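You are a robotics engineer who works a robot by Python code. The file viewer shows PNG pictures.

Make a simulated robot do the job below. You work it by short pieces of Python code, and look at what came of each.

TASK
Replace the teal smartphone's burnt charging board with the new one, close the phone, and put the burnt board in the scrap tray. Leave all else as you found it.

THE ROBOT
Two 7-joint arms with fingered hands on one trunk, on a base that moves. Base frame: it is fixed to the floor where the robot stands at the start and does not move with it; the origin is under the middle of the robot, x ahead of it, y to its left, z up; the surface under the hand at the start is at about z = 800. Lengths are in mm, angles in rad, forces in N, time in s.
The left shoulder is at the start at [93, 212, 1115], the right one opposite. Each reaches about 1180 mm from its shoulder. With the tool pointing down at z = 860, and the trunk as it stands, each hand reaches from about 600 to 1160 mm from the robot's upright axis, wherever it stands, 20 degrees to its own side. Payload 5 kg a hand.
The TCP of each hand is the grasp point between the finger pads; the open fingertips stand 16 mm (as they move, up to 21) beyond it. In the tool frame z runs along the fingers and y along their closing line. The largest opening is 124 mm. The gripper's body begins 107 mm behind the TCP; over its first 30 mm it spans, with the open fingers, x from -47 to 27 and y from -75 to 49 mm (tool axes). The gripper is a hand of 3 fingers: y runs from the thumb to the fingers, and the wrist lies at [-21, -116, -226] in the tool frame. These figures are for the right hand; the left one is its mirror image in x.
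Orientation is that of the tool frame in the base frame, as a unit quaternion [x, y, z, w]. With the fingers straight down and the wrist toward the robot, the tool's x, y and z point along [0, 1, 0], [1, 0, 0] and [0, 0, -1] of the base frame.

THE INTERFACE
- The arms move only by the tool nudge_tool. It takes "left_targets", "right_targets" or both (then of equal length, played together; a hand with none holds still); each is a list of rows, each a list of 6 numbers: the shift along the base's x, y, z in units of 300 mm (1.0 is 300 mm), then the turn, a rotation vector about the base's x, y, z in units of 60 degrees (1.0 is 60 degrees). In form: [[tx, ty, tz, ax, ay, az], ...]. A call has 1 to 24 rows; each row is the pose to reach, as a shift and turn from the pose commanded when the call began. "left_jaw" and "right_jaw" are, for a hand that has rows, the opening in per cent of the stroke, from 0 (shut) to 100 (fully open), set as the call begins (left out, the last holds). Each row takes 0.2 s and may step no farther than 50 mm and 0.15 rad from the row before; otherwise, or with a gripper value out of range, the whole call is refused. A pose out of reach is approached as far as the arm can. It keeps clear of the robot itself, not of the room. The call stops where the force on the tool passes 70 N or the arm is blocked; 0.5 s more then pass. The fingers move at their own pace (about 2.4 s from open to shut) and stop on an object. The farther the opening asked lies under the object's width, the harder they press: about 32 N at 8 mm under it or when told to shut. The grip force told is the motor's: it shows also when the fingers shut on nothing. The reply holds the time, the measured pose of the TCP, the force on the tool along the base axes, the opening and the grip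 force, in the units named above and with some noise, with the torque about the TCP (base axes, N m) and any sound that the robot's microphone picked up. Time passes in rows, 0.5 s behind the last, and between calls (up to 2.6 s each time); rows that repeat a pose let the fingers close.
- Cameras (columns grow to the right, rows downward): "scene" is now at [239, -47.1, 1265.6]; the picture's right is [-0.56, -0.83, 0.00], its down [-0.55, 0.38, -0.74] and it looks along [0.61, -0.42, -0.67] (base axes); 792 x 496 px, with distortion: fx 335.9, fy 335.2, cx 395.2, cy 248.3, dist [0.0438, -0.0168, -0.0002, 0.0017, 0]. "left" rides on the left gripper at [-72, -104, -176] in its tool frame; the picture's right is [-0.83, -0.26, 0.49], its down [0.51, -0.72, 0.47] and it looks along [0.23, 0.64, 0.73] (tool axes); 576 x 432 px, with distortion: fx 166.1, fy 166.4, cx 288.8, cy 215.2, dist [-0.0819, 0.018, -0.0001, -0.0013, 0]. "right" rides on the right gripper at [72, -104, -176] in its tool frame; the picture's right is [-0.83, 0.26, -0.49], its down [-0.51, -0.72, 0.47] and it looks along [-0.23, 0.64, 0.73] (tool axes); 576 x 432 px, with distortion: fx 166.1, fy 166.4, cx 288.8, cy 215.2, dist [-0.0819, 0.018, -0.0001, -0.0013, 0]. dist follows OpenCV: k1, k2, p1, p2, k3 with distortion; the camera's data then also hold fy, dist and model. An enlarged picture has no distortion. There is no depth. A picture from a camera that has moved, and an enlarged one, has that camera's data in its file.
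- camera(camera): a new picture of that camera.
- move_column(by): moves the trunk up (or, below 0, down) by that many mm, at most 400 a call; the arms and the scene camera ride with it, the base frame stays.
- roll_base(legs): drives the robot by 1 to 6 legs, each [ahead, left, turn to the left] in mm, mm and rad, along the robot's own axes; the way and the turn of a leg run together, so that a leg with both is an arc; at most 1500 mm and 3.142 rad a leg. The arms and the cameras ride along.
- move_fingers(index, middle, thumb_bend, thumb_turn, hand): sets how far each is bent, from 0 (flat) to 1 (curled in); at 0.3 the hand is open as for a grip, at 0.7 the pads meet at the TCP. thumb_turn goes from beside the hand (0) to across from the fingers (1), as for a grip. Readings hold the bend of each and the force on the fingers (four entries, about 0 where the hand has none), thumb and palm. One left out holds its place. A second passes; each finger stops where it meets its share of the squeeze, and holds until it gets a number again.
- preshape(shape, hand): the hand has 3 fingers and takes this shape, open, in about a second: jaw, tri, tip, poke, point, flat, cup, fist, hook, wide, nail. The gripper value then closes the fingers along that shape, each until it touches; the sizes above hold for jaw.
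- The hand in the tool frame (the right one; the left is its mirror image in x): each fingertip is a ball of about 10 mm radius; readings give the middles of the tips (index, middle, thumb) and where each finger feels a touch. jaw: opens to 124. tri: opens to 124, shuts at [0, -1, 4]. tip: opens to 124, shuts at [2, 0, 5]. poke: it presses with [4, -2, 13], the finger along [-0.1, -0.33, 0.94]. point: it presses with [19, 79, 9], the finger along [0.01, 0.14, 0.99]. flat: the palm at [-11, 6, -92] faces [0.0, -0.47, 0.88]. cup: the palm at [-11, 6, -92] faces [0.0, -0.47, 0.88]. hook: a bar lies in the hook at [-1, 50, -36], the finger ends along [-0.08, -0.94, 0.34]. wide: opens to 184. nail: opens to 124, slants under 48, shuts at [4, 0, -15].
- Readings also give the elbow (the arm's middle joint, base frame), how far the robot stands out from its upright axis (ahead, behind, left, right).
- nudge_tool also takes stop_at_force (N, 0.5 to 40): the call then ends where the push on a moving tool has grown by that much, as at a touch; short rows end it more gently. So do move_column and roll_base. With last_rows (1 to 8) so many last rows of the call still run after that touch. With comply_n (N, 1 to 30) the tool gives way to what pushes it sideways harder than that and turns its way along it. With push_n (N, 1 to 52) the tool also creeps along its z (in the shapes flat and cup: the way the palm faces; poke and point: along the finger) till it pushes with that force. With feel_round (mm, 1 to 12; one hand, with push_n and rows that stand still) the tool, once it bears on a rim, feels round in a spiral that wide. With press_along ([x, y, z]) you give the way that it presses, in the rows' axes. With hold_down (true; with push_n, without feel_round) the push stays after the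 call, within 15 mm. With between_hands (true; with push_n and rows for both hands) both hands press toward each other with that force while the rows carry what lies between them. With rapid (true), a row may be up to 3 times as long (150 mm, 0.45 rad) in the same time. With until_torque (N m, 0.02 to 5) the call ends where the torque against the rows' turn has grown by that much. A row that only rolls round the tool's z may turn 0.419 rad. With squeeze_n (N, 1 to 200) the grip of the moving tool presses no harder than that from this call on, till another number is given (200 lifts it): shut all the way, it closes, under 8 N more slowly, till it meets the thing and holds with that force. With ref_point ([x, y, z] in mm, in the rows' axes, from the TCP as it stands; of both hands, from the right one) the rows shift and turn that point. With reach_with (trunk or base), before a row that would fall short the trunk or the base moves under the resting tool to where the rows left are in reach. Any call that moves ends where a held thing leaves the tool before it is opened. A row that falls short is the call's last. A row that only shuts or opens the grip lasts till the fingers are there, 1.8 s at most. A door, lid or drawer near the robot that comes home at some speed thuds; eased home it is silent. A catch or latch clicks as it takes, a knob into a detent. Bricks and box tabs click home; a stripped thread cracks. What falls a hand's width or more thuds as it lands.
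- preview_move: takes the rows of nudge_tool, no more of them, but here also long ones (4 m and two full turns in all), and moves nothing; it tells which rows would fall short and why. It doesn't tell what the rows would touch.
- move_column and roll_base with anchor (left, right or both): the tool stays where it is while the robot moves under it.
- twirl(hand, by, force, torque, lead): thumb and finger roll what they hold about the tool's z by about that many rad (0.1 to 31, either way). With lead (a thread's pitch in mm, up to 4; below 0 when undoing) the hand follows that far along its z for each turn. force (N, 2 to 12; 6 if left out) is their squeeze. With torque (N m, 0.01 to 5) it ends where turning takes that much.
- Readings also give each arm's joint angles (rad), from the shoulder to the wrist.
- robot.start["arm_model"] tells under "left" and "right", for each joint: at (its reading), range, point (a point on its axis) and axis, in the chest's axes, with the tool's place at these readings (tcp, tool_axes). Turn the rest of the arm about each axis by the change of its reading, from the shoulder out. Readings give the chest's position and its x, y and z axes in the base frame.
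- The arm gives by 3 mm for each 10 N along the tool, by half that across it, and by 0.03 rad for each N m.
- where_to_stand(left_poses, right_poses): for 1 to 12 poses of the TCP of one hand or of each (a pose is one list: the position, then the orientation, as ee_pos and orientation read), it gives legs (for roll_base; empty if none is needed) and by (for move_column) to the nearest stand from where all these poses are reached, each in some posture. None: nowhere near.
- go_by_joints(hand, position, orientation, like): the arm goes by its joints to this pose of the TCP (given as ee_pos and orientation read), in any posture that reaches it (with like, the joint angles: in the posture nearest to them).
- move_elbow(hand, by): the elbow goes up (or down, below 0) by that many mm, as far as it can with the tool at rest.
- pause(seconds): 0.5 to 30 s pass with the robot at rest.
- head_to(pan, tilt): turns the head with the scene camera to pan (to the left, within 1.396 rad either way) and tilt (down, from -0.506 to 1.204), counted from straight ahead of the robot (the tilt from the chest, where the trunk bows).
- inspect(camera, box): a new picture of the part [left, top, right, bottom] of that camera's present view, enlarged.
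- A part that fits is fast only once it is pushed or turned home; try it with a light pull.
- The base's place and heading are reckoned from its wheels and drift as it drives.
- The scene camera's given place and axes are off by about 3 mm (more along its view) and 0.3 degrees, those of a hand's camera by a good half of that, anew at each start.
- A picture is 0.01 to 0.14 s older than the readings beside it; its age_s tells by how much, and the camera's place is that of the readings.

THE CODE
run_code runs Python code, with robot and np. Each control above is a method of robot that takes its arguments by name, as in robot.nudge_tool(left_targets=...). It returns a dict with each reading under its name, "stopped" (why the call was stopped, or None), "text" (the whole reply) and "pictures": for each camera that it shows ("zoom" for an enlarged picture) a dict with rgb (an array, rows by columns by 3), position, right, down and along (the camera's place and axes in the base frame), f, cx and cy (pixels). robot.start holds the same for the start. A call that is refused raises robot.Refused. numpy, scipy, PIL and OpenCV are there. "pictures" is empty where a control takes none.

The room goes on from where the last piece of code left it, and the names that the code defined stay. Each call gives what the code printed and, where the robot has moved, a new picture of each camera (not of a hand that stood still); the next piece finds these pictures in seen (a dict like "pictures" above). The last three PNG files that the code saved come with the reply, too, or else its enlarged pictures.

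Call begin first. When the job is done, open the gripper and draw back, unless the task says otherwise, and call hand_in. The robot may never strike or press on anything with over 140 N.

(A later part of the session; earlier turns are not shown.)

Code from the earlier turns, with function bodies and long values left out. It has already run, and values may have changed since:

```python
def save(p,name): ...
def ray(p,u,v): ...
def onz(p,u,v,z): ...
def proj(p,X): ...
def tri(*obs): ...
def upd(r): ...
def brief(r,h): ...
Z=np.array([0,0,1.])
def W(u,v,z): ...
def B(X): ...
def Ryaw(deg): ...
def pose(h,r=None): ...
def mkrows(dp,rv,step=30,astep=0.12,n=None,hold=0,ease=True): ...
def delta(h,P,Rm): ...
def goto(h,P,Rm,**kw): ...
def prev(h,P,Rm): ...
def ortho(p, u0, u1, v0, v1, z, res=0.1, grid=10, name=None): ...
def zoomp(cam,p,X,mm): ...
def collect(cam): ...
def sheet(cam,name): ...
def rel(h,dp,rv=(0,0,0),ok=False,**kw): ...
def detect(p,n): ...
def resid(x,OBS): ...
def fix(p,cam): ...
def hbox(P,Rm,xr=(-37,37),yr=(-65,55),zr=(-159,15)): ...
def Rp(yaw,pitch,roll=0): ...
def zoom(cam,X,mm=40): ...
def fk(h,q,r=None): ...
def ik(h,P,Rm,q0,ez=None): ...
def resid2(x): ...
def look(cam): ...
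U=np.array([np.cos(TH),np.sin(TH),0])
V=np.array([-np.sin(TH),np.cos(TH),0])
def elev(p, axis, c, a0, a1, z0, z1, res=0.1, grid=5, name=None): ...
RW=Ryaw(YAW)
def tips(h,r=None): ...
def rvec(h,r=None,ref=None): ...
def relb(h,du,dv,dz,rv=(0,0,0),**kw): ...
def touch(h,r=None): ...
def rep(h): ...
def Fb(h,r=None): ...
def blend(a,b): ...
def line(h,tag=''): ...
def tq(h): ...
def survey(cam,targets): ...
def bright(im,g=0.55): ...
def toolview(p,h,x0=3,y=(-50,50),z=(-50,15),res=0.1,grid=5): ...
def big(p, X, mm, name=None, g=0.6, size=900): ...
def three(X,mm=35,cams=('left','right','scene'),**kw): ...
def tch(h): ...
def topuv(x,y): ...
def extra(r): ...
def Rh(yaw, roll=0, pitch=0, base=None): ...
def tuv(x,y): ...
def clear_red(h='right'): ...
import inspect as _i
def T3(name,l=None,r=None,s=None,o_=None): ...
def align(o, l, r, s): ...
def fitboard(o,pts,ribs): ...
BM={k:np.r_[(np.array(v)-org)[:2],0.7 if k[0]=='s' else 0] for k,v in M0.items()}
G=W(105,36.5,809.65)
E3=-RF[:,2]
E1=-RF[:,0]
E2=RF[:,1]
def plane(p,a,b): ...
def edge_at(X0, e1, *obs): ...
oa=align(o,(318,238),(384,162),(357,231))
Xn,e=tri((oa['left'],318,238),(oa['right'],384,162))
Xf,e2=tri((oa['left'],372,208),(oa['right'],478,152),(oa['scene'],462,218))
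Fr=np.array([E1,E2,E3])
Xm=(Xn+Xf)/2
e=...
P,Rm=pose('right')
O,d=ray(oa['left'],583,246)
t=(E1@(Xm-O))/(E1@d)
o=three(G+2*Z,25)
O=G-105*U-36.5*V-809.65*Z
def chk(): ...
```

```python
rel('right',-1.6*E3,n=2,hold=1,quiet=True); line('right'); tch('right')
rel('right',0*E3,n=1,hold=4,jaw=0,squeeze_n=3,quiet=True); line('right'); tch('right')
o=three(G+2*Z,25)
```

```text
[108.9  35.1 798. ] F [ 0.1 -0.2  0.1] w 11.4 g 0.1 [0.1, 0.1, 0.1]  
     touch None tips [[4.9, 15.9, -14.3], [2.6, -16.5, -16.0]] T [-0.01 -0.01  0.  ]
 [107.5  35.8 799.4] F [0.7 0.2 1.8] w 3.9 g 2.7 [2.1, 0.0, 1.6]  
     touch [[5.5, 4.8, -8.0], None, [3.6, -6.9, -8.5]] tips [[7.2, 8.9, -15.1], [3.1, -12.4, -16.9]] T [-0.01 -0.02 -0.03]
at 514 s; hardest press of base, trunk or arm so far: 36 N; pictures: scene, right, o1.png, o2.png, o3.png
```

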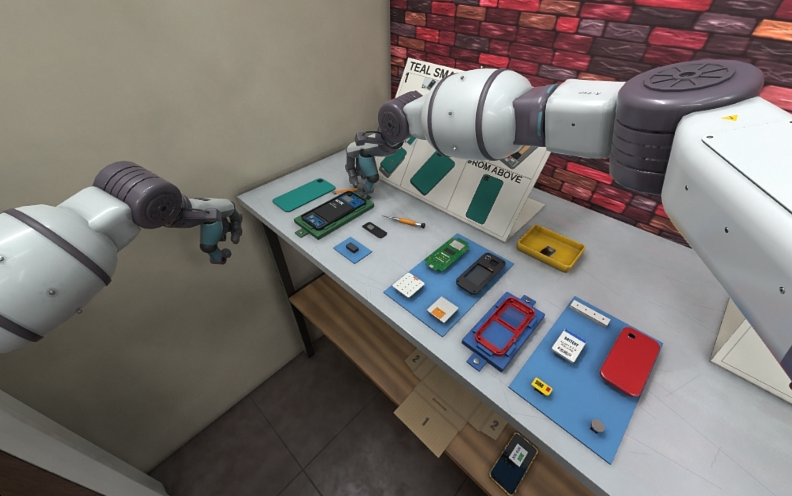

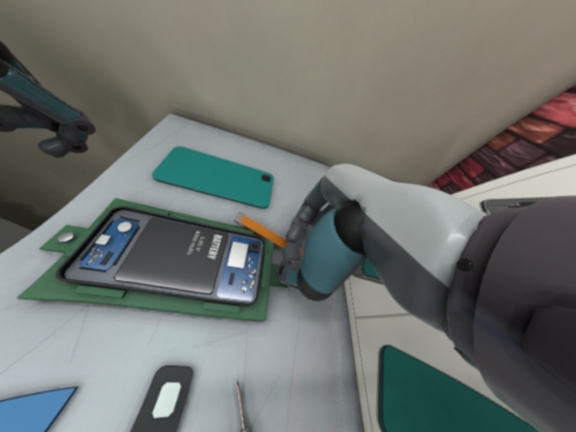

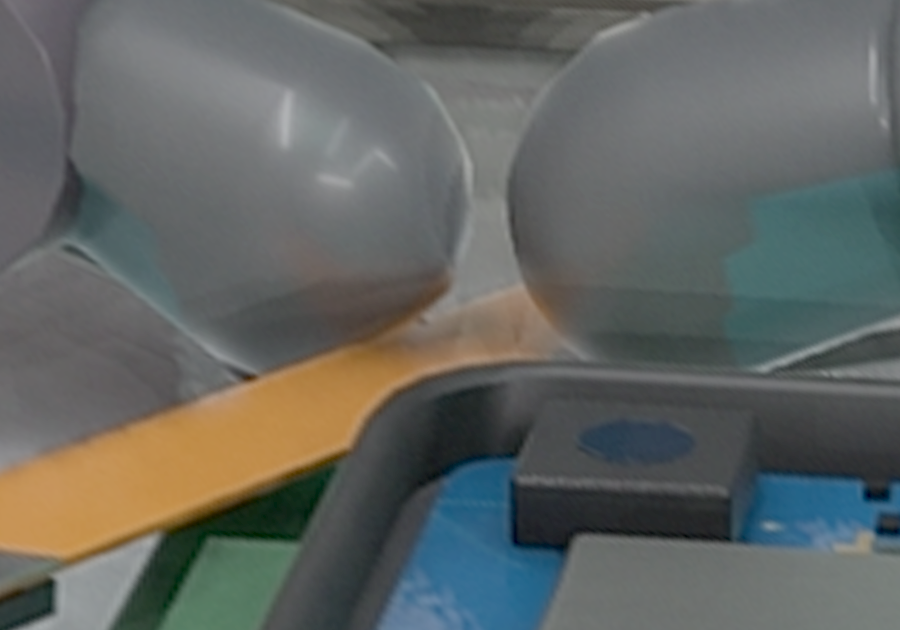

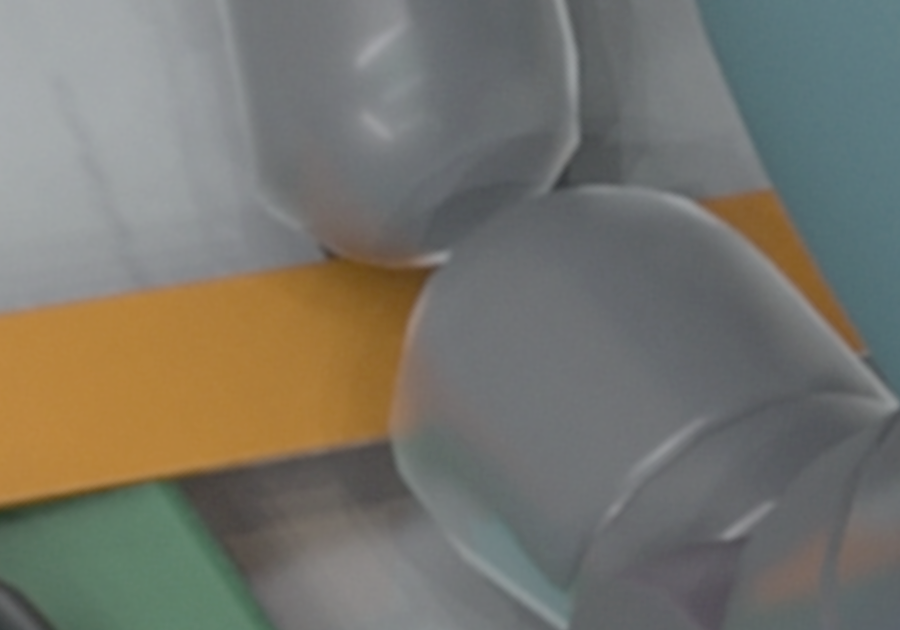

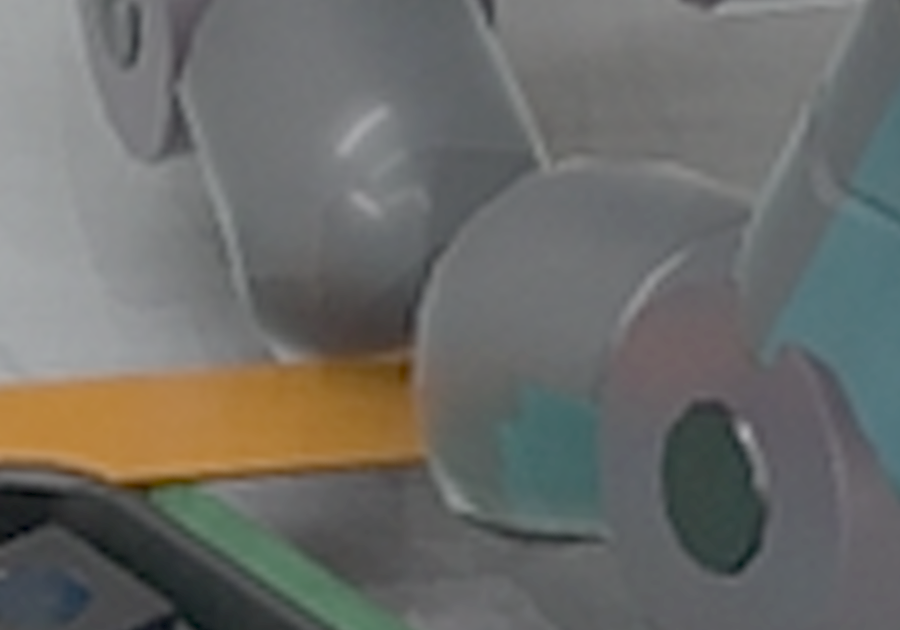

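```python
rel('right',2*E3,n=2,hold=1,jaw=0,squeeze_n=4,quiet=True); line('right'); tch('right')
rel('right',6*E3,n=4,hold=1,quiet=True); line('right'); tch('right')
o=three(W(90,40,820),62)
```

```text
[108.1  34.8 802.8] F [0.4 0.1 0. ] w 0.7 g 3.7 [2.4, 0.0, 2.6]  
     touch [[3.9, 4.3, -7.0], None, [5.6, -7.2, -8.1]] tips [[5.6, 8.6, -15.1], [2.4, -10.9, -16.7]] T [ 0.02 -0.02  0.01]
 [109.7  33.2 807.5] F [-0.6  1.  -0.6] w 0.6 g 3.6 [3.1, 0.0, 3.5]  
     touch [[3.7, 4.7, -7.1], None, [5.4, -7.0, -7.8]] tips [[5.6, 8.6, -15.1], [2.4, -10.9, -16.7]] T [ 0.02 -0.    0.02]
at 516 s; hardest press of base, trunk or arm so far: 36 N; pictures: scene, right, o1.png, o2.png, o3.png
```

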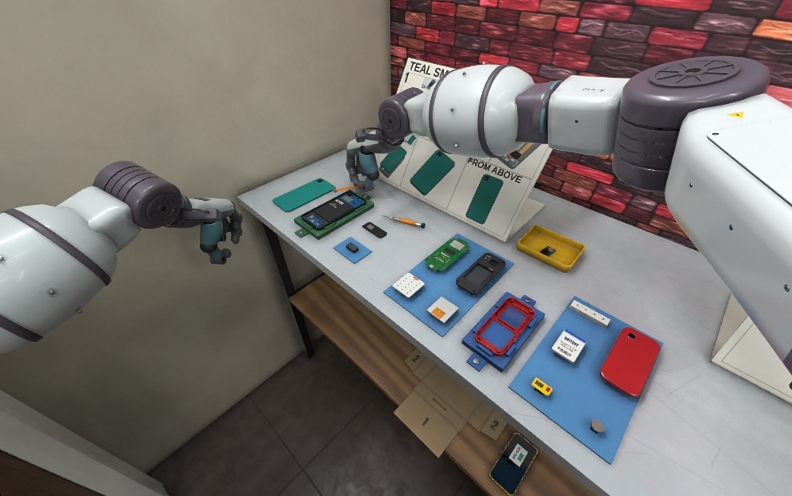

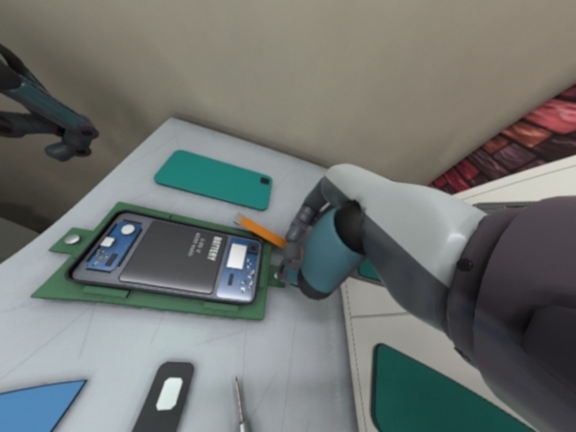

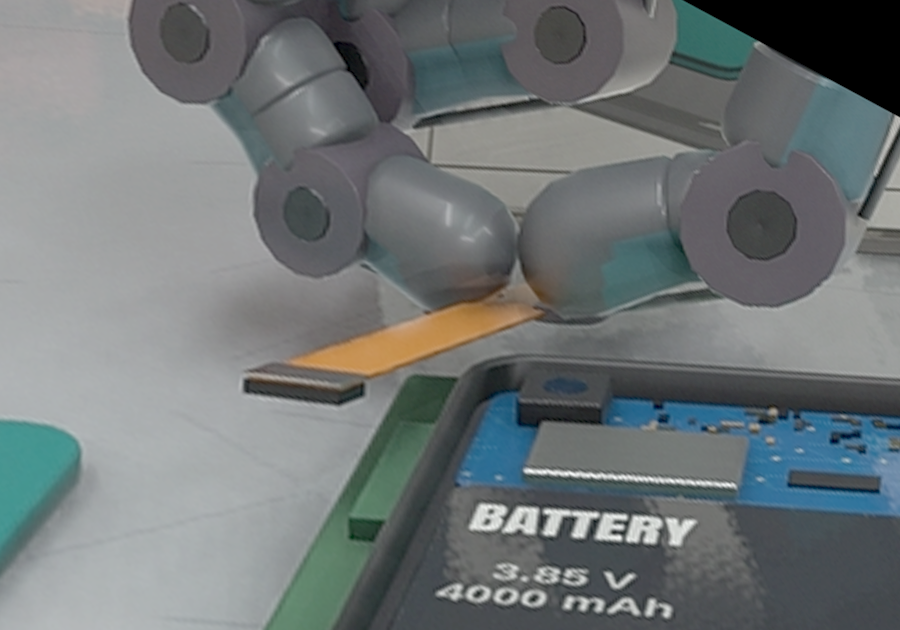

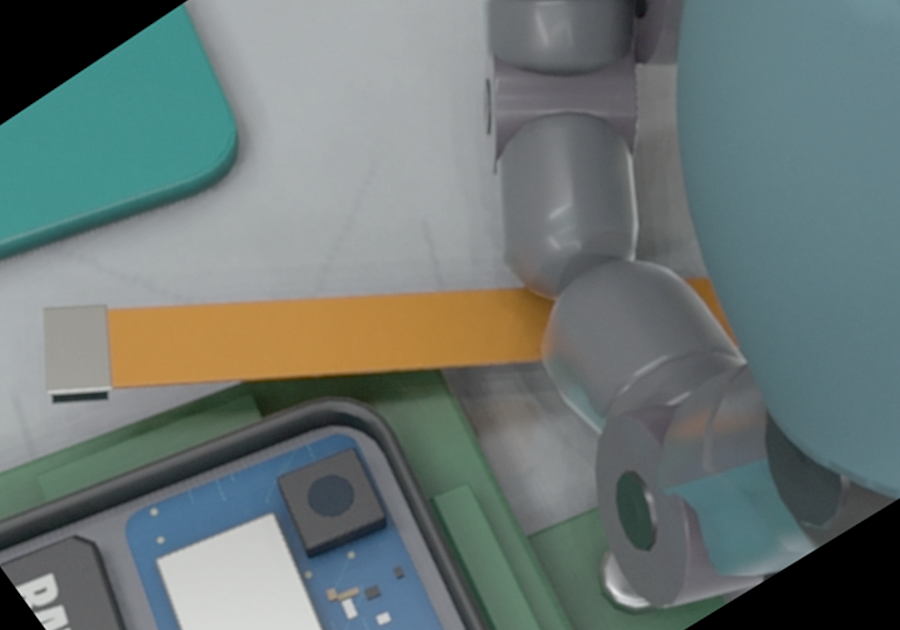

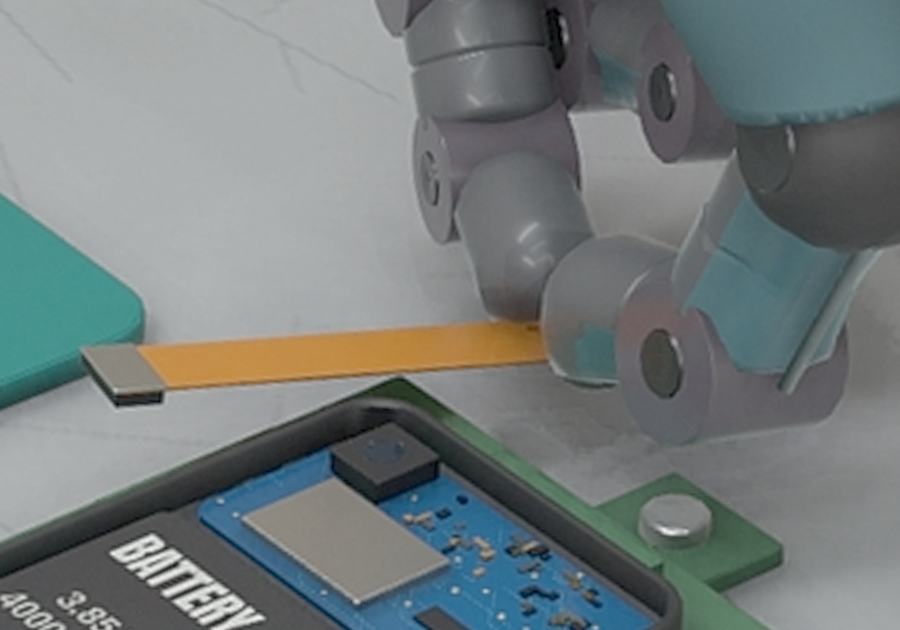

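```python
relb('right',0,0,24,n=4,hold=0,quiet=True); line('right')
Pt=W(11.3+4.5,-14+1.2,833)
goto('right',Pt,RW,step=14,astep=0.04,hold=0,quiet=True); line('right'); tch('right')
relb('right',0,0,-9,n=3,hold=1,quiet=True); line('right'); tch('right')
o=three(W(-3,-14,825),68)
```

```text
[109.6  34.5 831.4] F [-0.1 -0.4 -0.9] w 0.6 g 3.8 [3.1, 0.0, 3.6]  
 [ 15.9 -12.1 834.5] F [ 0.3 -0.3 -1.6] w 0.6 g 3.7 [3.2, 0.1, 3.6]  
     touch [[3.9, 4.9, -6.5], None, [6.1, -6.5, -8.2]] tips [[5.6, 8.6, -15.1], [2.4, -10.9, -16.7]] T [ 0.02  0.03 -0.05]
 [ 15.  -12.8 823.8] F [ 1.1 -0.6  0. ] w 0.6 g 4.5 [3.3, 0.0, 3.6]  
     touch [[3.8, 4.4, -6.5], None, [6.6, -7.3, -8.0]] tips [[5.6, 8.6, -15.1], [2.4, -10.9, -16.7]] T [-0.02  0.   -0.02]
at 521 s; hardest press of base, trunk or arm so far: 36 N; pictures: scene, right, o1.png, o2.png, o3.png
```

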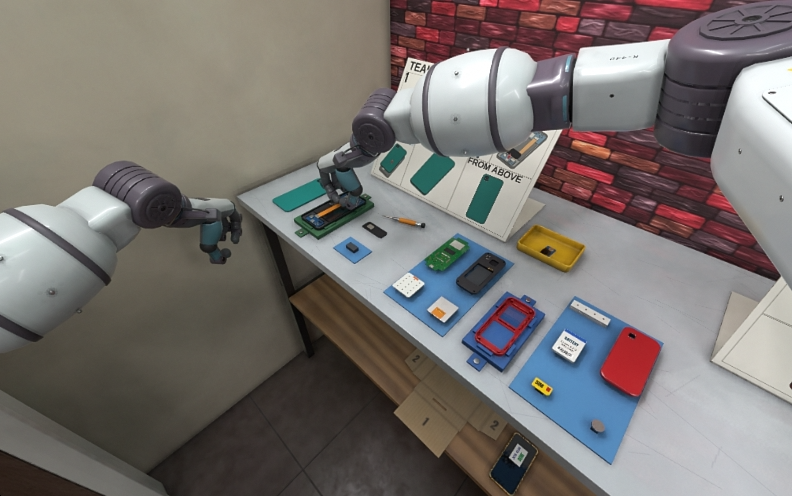

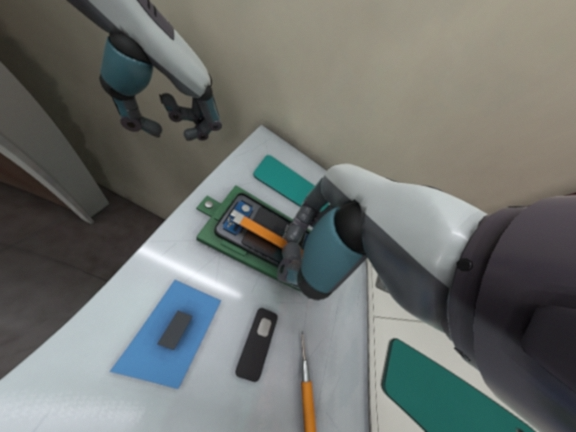

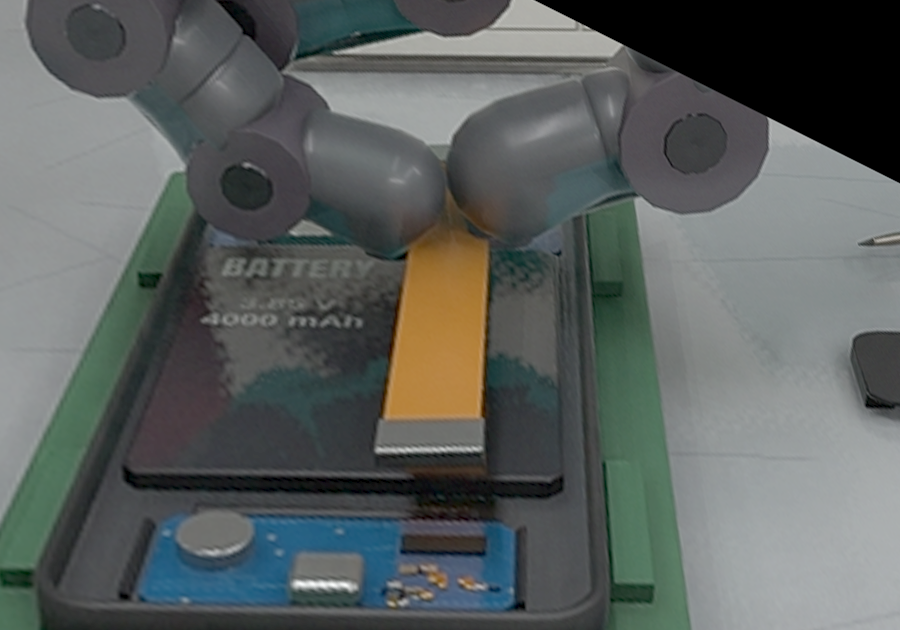

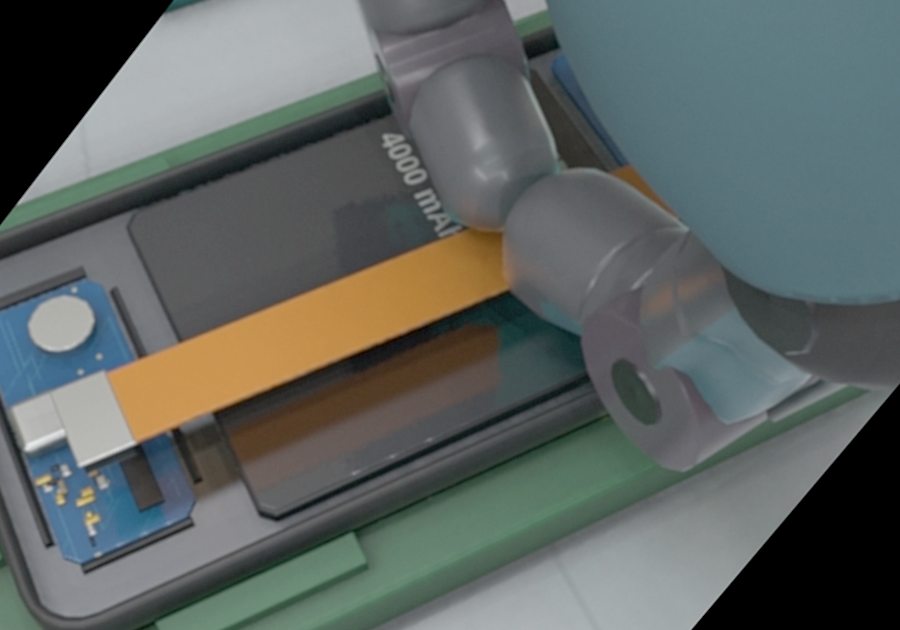

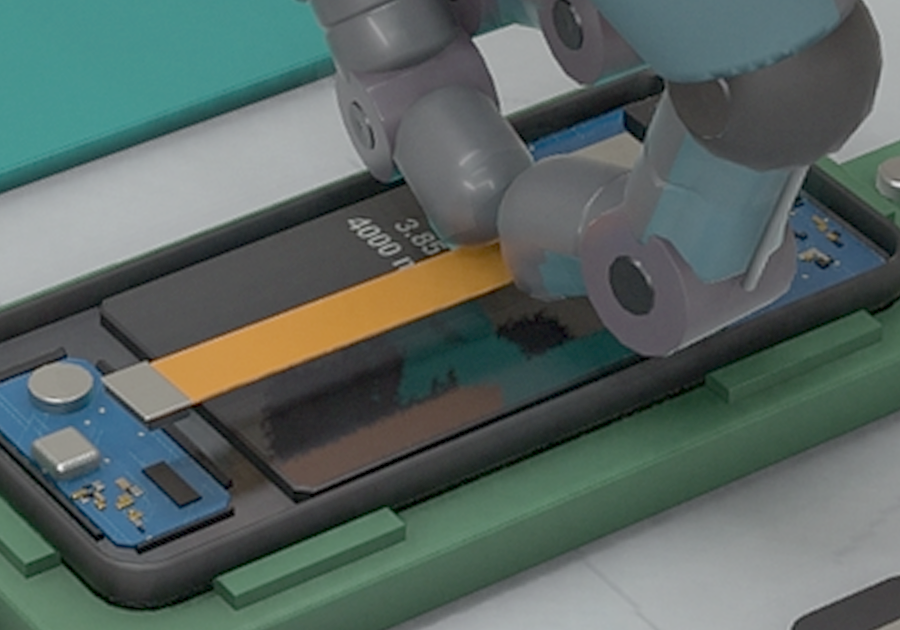

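```python
o=three(W(-28,-14,824),40)
```

```text
at 521 s; hardest press of base, trunk or arm so far: 36 N; pictures: o1.png, o2.png, o3.png
```

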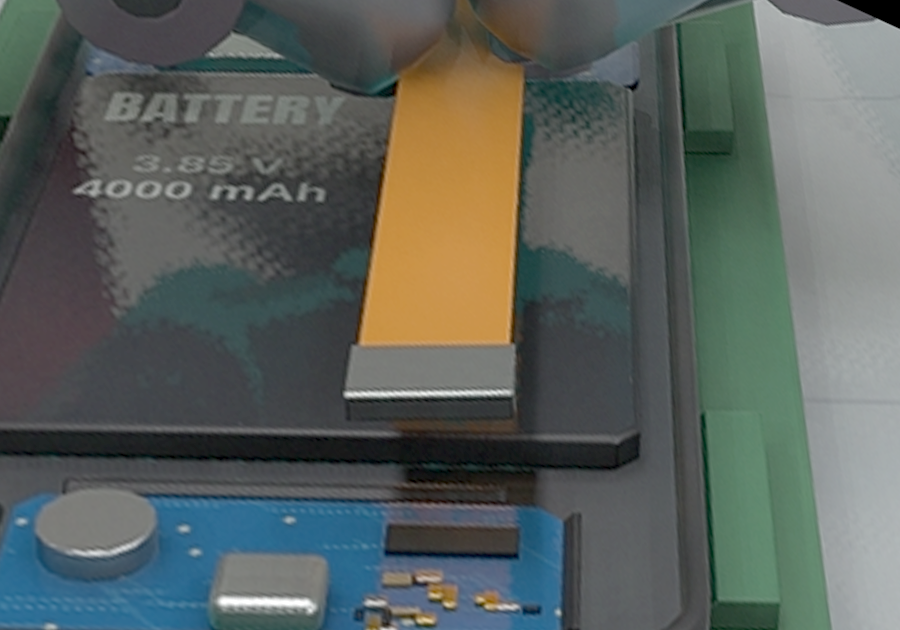

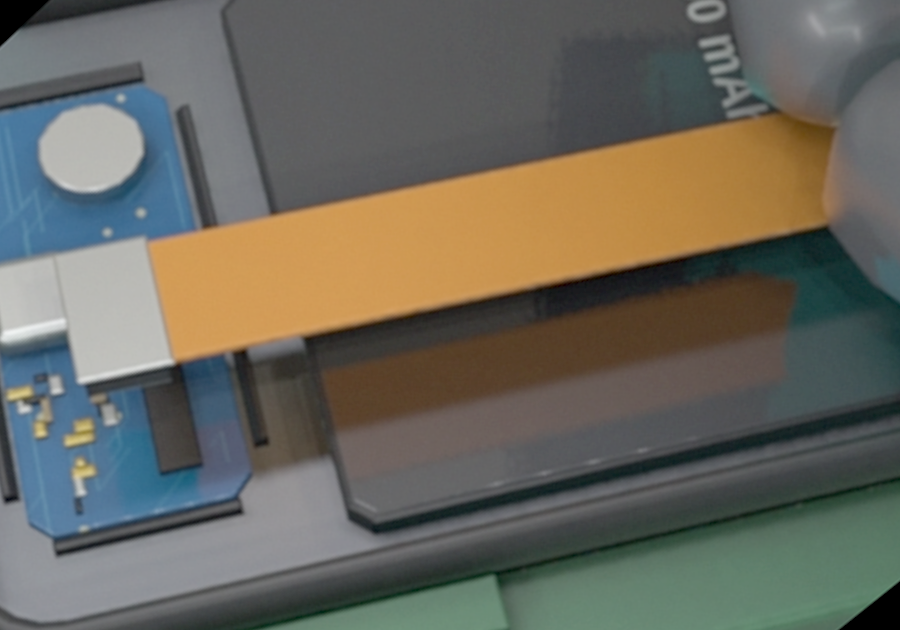

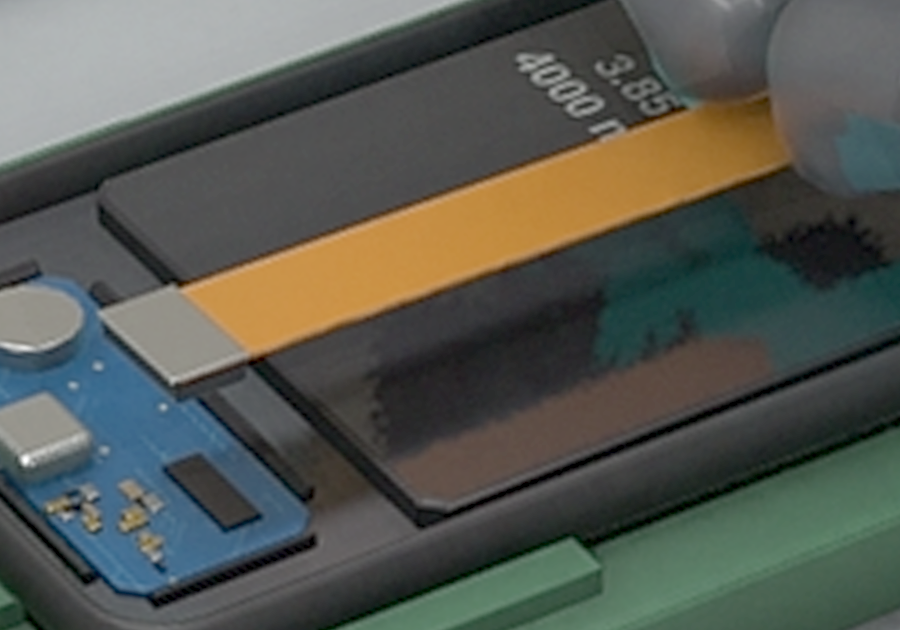

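```python
def fitflex(o,al,cap,sock,edges,bat):
    oa=align(o,*al); C=('left','right','scene')
    def t3(v): 
        X,e=tri(*[(oa[c],*p) for c,p in zip(C,v) if p is not None]); return B(X),max(e)
    cp=[t3(v) for v in cap]; print('cap',[ (c[0].round(1).tolist(),c[1]) for c in cp])
    cc=np.mean([c[0] for c in cp],0)
    sk=[t3(v) for v in sock]; print('sock',[ (c[0].round(1).tolist(),c[1]) for c in sk])
    sc=np.mean([c[0] for c in sk],0)+np.array([0,5.5 if len(sock)==2 else 0,0])
    print('cap - socket',(cc-sc).round(2))
    def ln(ob,us):
        out=[]
        for u_ in us:
            X,e=edge_at(W(u_,0,820),U,*[(oa[c],*p) for c,p in zip(C,ob) if p is not None]); out.append(np.r_[B(X),np.abs(e).max()])
        return np.array(out)
    us=(-45,5)
    L=[ln(e,us) for e in edges]; Bt=ln(bat,us)
    for l in L+[Bt]: print(l.round(2).tolist())
    m=(L[0]+L[1])/2; dv=(m[1]-m[0])-(Bt[1]-Bt[0])
    print('yaw vs battery %.2f  slope %.2f  roll %.2f'%(np.rad2deg(dv[1]/50),np.rad2deg(dv[2]/50),np.rad2deg((L[0]-L[1])[:,2].mean()/12)),'strip over battery',(m-Bt)[:,2].round(2))
    return cc-sc
fitflex(o,((184,528),(141,213),(98,366)),
 [((345,392),(56,253),(101,310)),((351,345),(146,238),(176,284)),((516,344),(175,362),(250,356)),((514,390),(81,379),(173,380))],
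 [((519,547),(162,471),(225,526)),((518,527),(203,465),(262,515))],
 [(((359,345),(399,80)),((149,242),(780,113)),((180,287),(710,103))),(((512,343),(524,68)),((176,360),(828,227)),((250,356),(790,163)))],
 (((637,432),(633,90)),((375,521),(900,398)),((445,510),(900,326))))
```

```text
cap [([-60.5, -7.0, 835.2], 0.13), ([-52.8, -7.0, 835.0], 0.23), ([-52.9, -19.9, 835.4], 0.14), ([-60.6, -19.9, 835.8], 0.18)]
sock [([-56.0, -20.5, 818.3], 0.21), ([-52.3, -20.4, 817.8], 0.24)]
cap - socket [-2.59  1.49 17.28]
[[-45.0, -7.51, 834.85, 0.13], [5.0, -7.15, 833.51, 0.03]]
[[-45.0, -19.61, 834.99, 0.07], [5.0, -19.31, 833.65, 0.27]]
[[-45.0, -30.26, 819.4, 0.22], [5.0, -30.44, 820.43, 0.21]]
yaw vs battery 0.58  slope -2.71  roll -0.66 strip over battery [15.52 13.15]
at 521 s; hardest press of base, trunk or arm so far: 36 N; pictures: none, as the robot has not moved
```

```python
relb('right',2.9,-2.2,0,rv=(0,-2.5,-0.6),n=3,hold=0,quiet=True)
relb('right',0,0,-7,n=4,hold=1,quiet=True); line('right'); tch('right')
o=three(W(-26,-14,821),40)
```

```text
[ 18.4 -14.8 817.3] F [ 0.2 -0.1 -0.2] w 0.6 g 3.5 [3.4, 0.0, 3.6]  
     touch [[4.2, 5.1, -7.1], None, [6.4, -7.2, -8.5]] tips [[5.6, 8.6, -15.1], [2.4, -10.9, -16.7]] T [ 0.02  0.05 -0.01]
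at 523 s; hardest press of base, trunk or arm so far: 36 N; pictures: scene, right, o1.png, o2.png, o3.png
```

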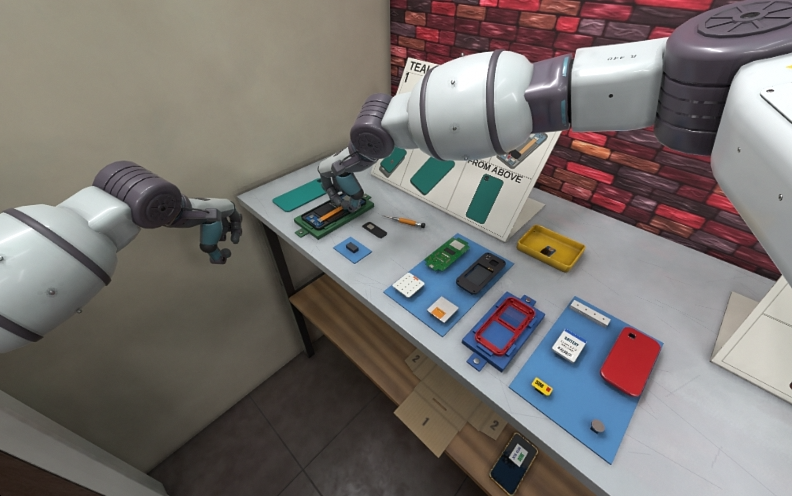

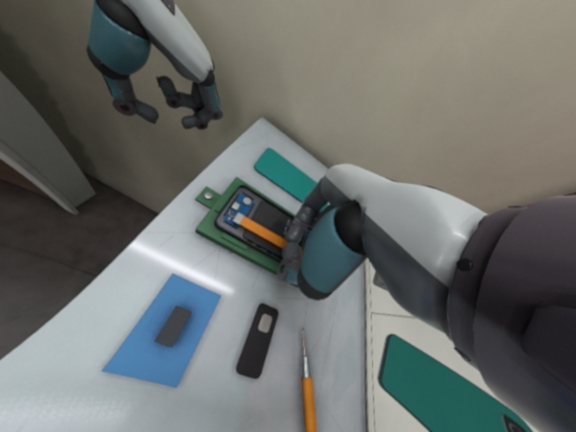

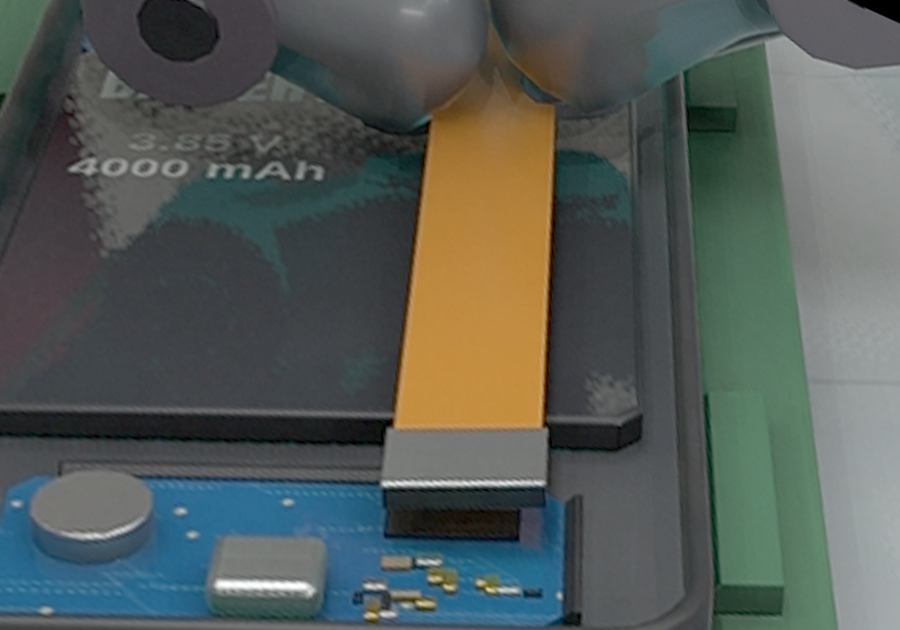

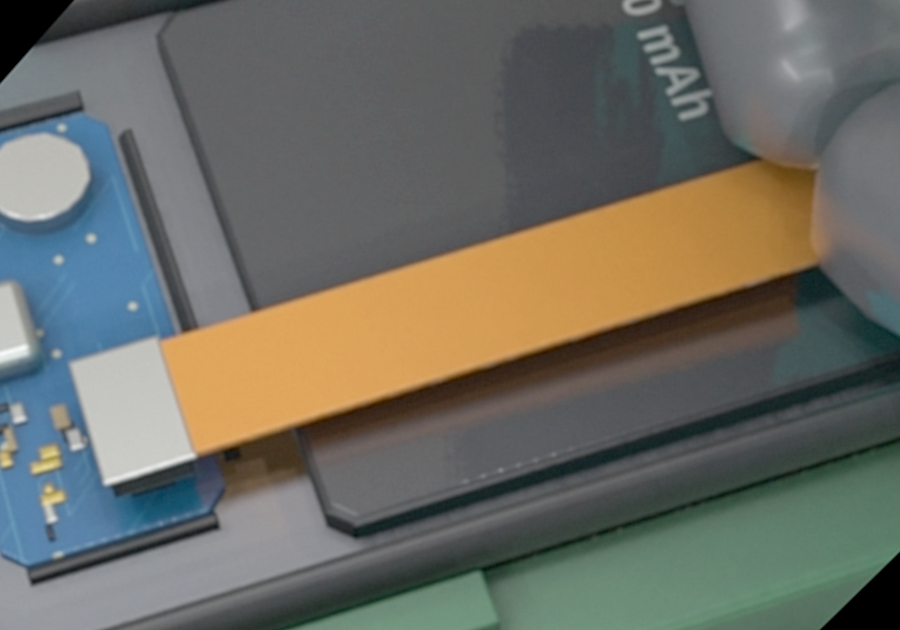

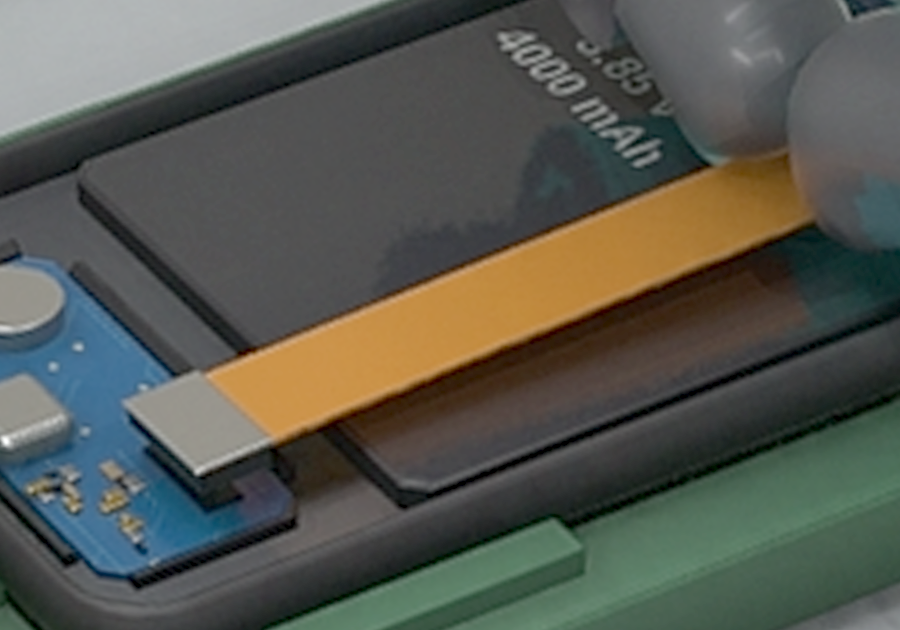

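```python
SOCK=np.mean([BM[k] for k in ('sfl','sbl','sbr','sfr')],0)
def fitflex2(o,vB_,cap,edges,bat):
    d=fitflex(o,vB_,cap,[vB_],edges,bat)-(SOCK-BM['vB'])
    print('==> cap - socket',d.round(2)); return d
fitflex2(o,((192,535),(58,260),(53,367)),
 [((382,481),(70,361),(124,403)),((386,429),(159,338),(199,371)),((549,427),(195,454),(274,443)),((546,479),(104,481),(197,471))],
 [(((394,428),(430,125)),((162,342),(758,161)),((203,374),(705,167))),(((544,426),(555,108)),((196,453),(820,265)),((274,443),(812,221)))],
 (((640,413),(636,150)),((357,524),(900,354)),((426,488),(900,301))))
```

```text
cap [([-59.2, -10.2, 824.4], 0.11), ([-51.3, -10.0, 824.4], 0.21), ([-51.6, -23.0, 825.1], 0.16), ([-59.4, -22.9, 825.1], 0.11)]
sock [([-57.5, 5.3, 817.8], 0.0)]
cap - socket [  2.17 -21.82   6.9 ]
[[-45.0, -10.65, 824.68, 0.14], [5.0, -10.72, 826.57, 0.12]]
[[-45.0, -22.65, 824.87, 0.06], [5.0, -22.73, 826.27, 0.16]]
[[-45.0, -30.76, 820.27, 0.26], [5.0, -30.76, 820.76, 0.01]]
yaw vs battery -0.09  slope 1.33  roll 0.27 strip over battery [4.5  5.66]
==> cap - socket [ 0.16 -0.72  6.2 ]
at 523 s; hardest press of base, trunk or arm so far: 36 N; pictures: none, as the robot has not moved
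```

```python
relb('right',-0.1,0.7,-1.5,n=2,hold=1,quiet=True); line('right'); tch('right')
relb('right',0,0,-1.5,n=2,hold=1,quiet=True); line('right'); tch('right')
o=three(W(-26,-14,821),40)
```

```text
[ 19.1 -13.3 816.4] F [-0.5  0.1 -0.3] w 0.6 g 3.8 [3.2, 0.0, 3.5]  
     touch [[3.2, 4.9, -7.1], None, [6.0, -6.5, -8.5]] tips [[5.6, 8.6, -15.1], [2.4, -10.9, -16.7]] T [0.02 0.02 0.  ]
 [ 18.3 -13.9 814.3] F [0.4 0.7 0.2] w 0.7 g 4.1 [3.9, 0.1, 3.4]  
     touch [[3.7, 3.8, -6.3], None, [5.1, -7.3, -7.5]] tips [[5.6, 8.6, -15.1], [2.4, -10.9, -16.7]] T [-0.03  0.01  0.01]
at 524 s; hardest press of base, trunk or arm so far: 36 N; pictures: scene, right, o1.png, o2.png, o3.png
```

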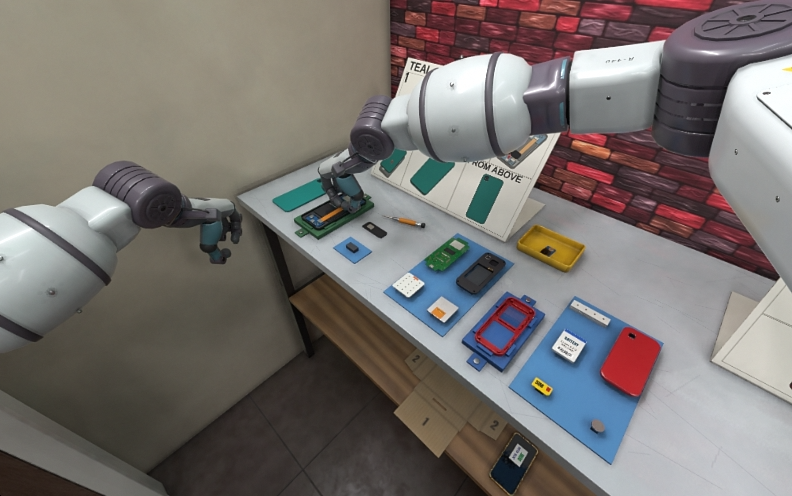

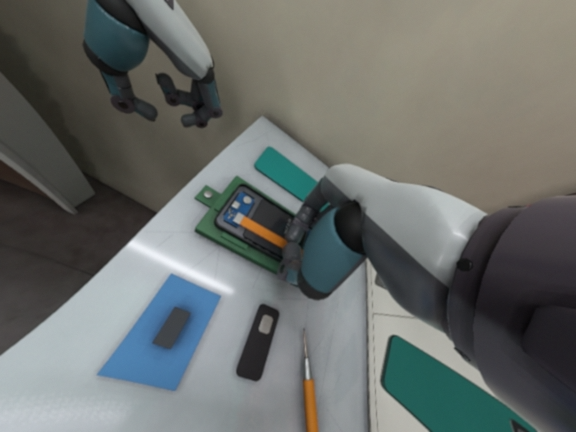

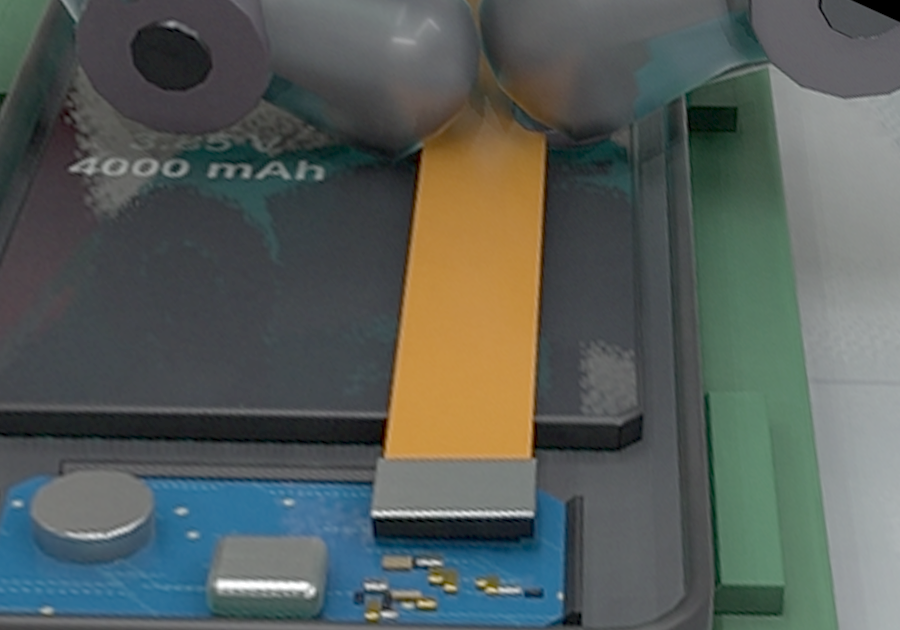

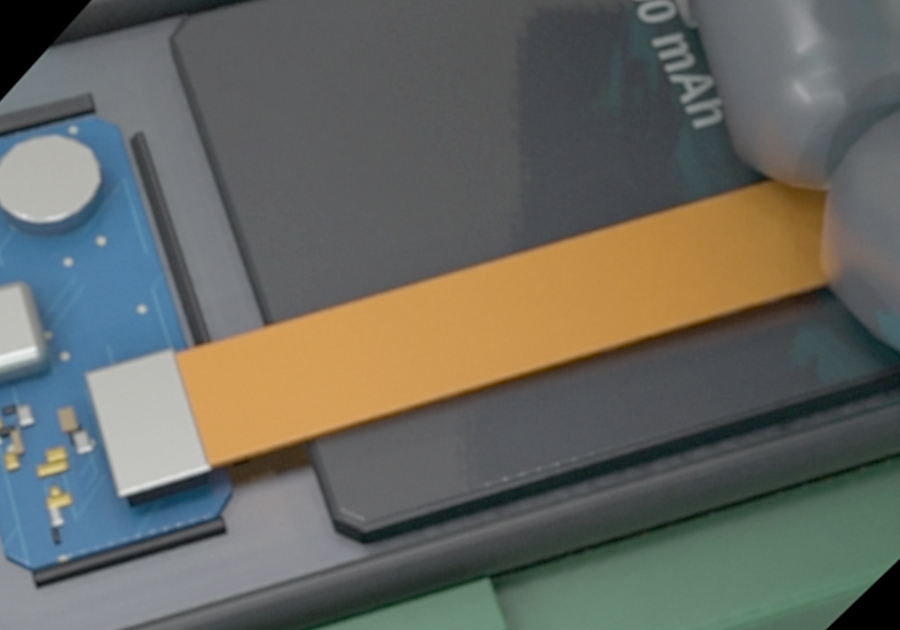

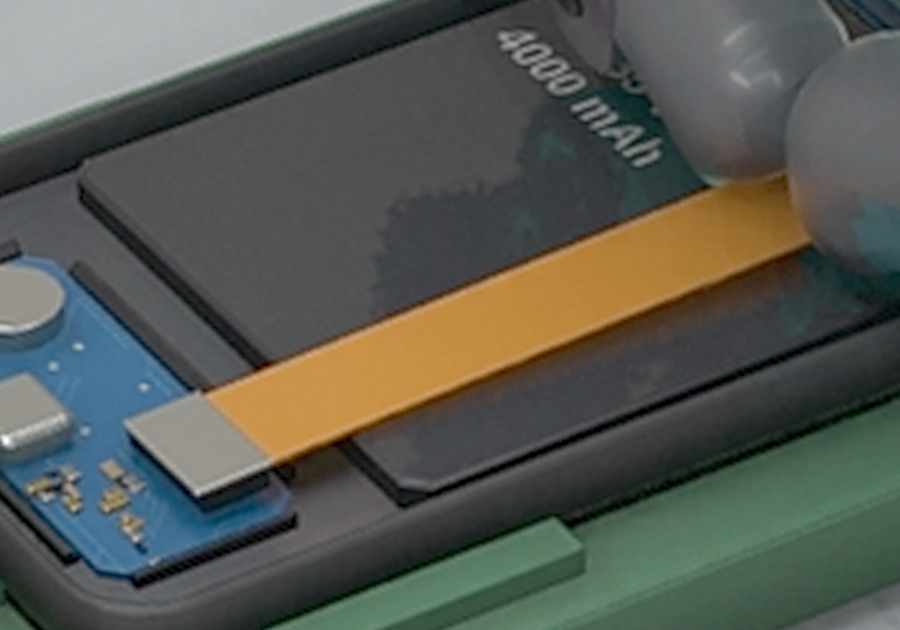

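```python
fitflex2(o,((192,535),(68,262),(53,367)),
 [((371,511),(86,372),(124,422)),((377,459),(174,350),(199,391)),((537,457),(210,467),(274,463)),((535,511),(121,494),(197,492))],
 [(((385,458),(421,150)),((177,354),(765,181)),((203,394),(712,187))),(((532,456),(546,140)),((211,466),(827,286)),((274,463),(810,241)))],
 (((640,413),(636,150)),((365,531),(900,366)),((426,488),(900,301))))
```

```text
cap [([-58.1, -9.4, 820.7], 0.03), ([-50.2, -9.3, 820.8], 0.22), ([-50.3, -22.3, 821.3], 0.15), ([-58.2, -22.3, 821.2], 0.25)]
sock [([-56.9, 5.2, 817.2], 0.0)]
cap - socket [  2.67 -21.03   3.8 ]
[[-45.0, -10.01, 821.15, 0.16], [5.0, -9.84, 822.55, 0.03]]
[[-45.0, -22.0, 821.18, 0.15], [5.0, -22.14, 822.72, 0.31]]
[[-44.99, -31.07, 819.65, 0.47], [5.0, -30.96, 820.21, 0.01]]
yaw vs battery -0.11  slope 1.05  roll -0.46 strip over battery [1.51 2.43]
==> cap - socket [0.66 0.07 3.1 ]
at 524 s; hardest press of base, trunk or arm so far: 36 N; pictures: none, as the robot has not moved
```

```python
relb('right',-0.6,0,0.4,n=1,hold=1,quiet=True); line('right'); tch('right')
relb('right',0,0,0.3,n=1,hold=3,jaw=7.5,quiet=True); line('right'); tch('right')
o=three(W(-16,-14,821),48)
```

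```text
[ 18.3 -14.  814.3] F [0.4 0.  0.3] w 0.7 g 4.1 [4.0, 0.0, 3.5]  
     touch [[4.2, 4.5, -6.8], None, [5.0, -7.2, -8.5]] tips [[5.6, 8.6, -15.1], [2.4, -10.9, -16.7]] T [-0.    0.04 -0.01]
 [ 18.7 -14.1 815.5] F [-0.2  0.2  0.1] w 9.2 g 0.2 [0.1, 0.0, 1.2]  
     touch [None, None, [1.9, -12.8, -5.4]] tips [[4.7, 15.1, -13.7], [2.7, -17.0, -15.7]] T [ 0.01  0.01 -0.02]
at 526 s; hardest press of base, trunk or arm so far: 36 N; pictures: scene, right, o1.png, o2.png, o3.png
```

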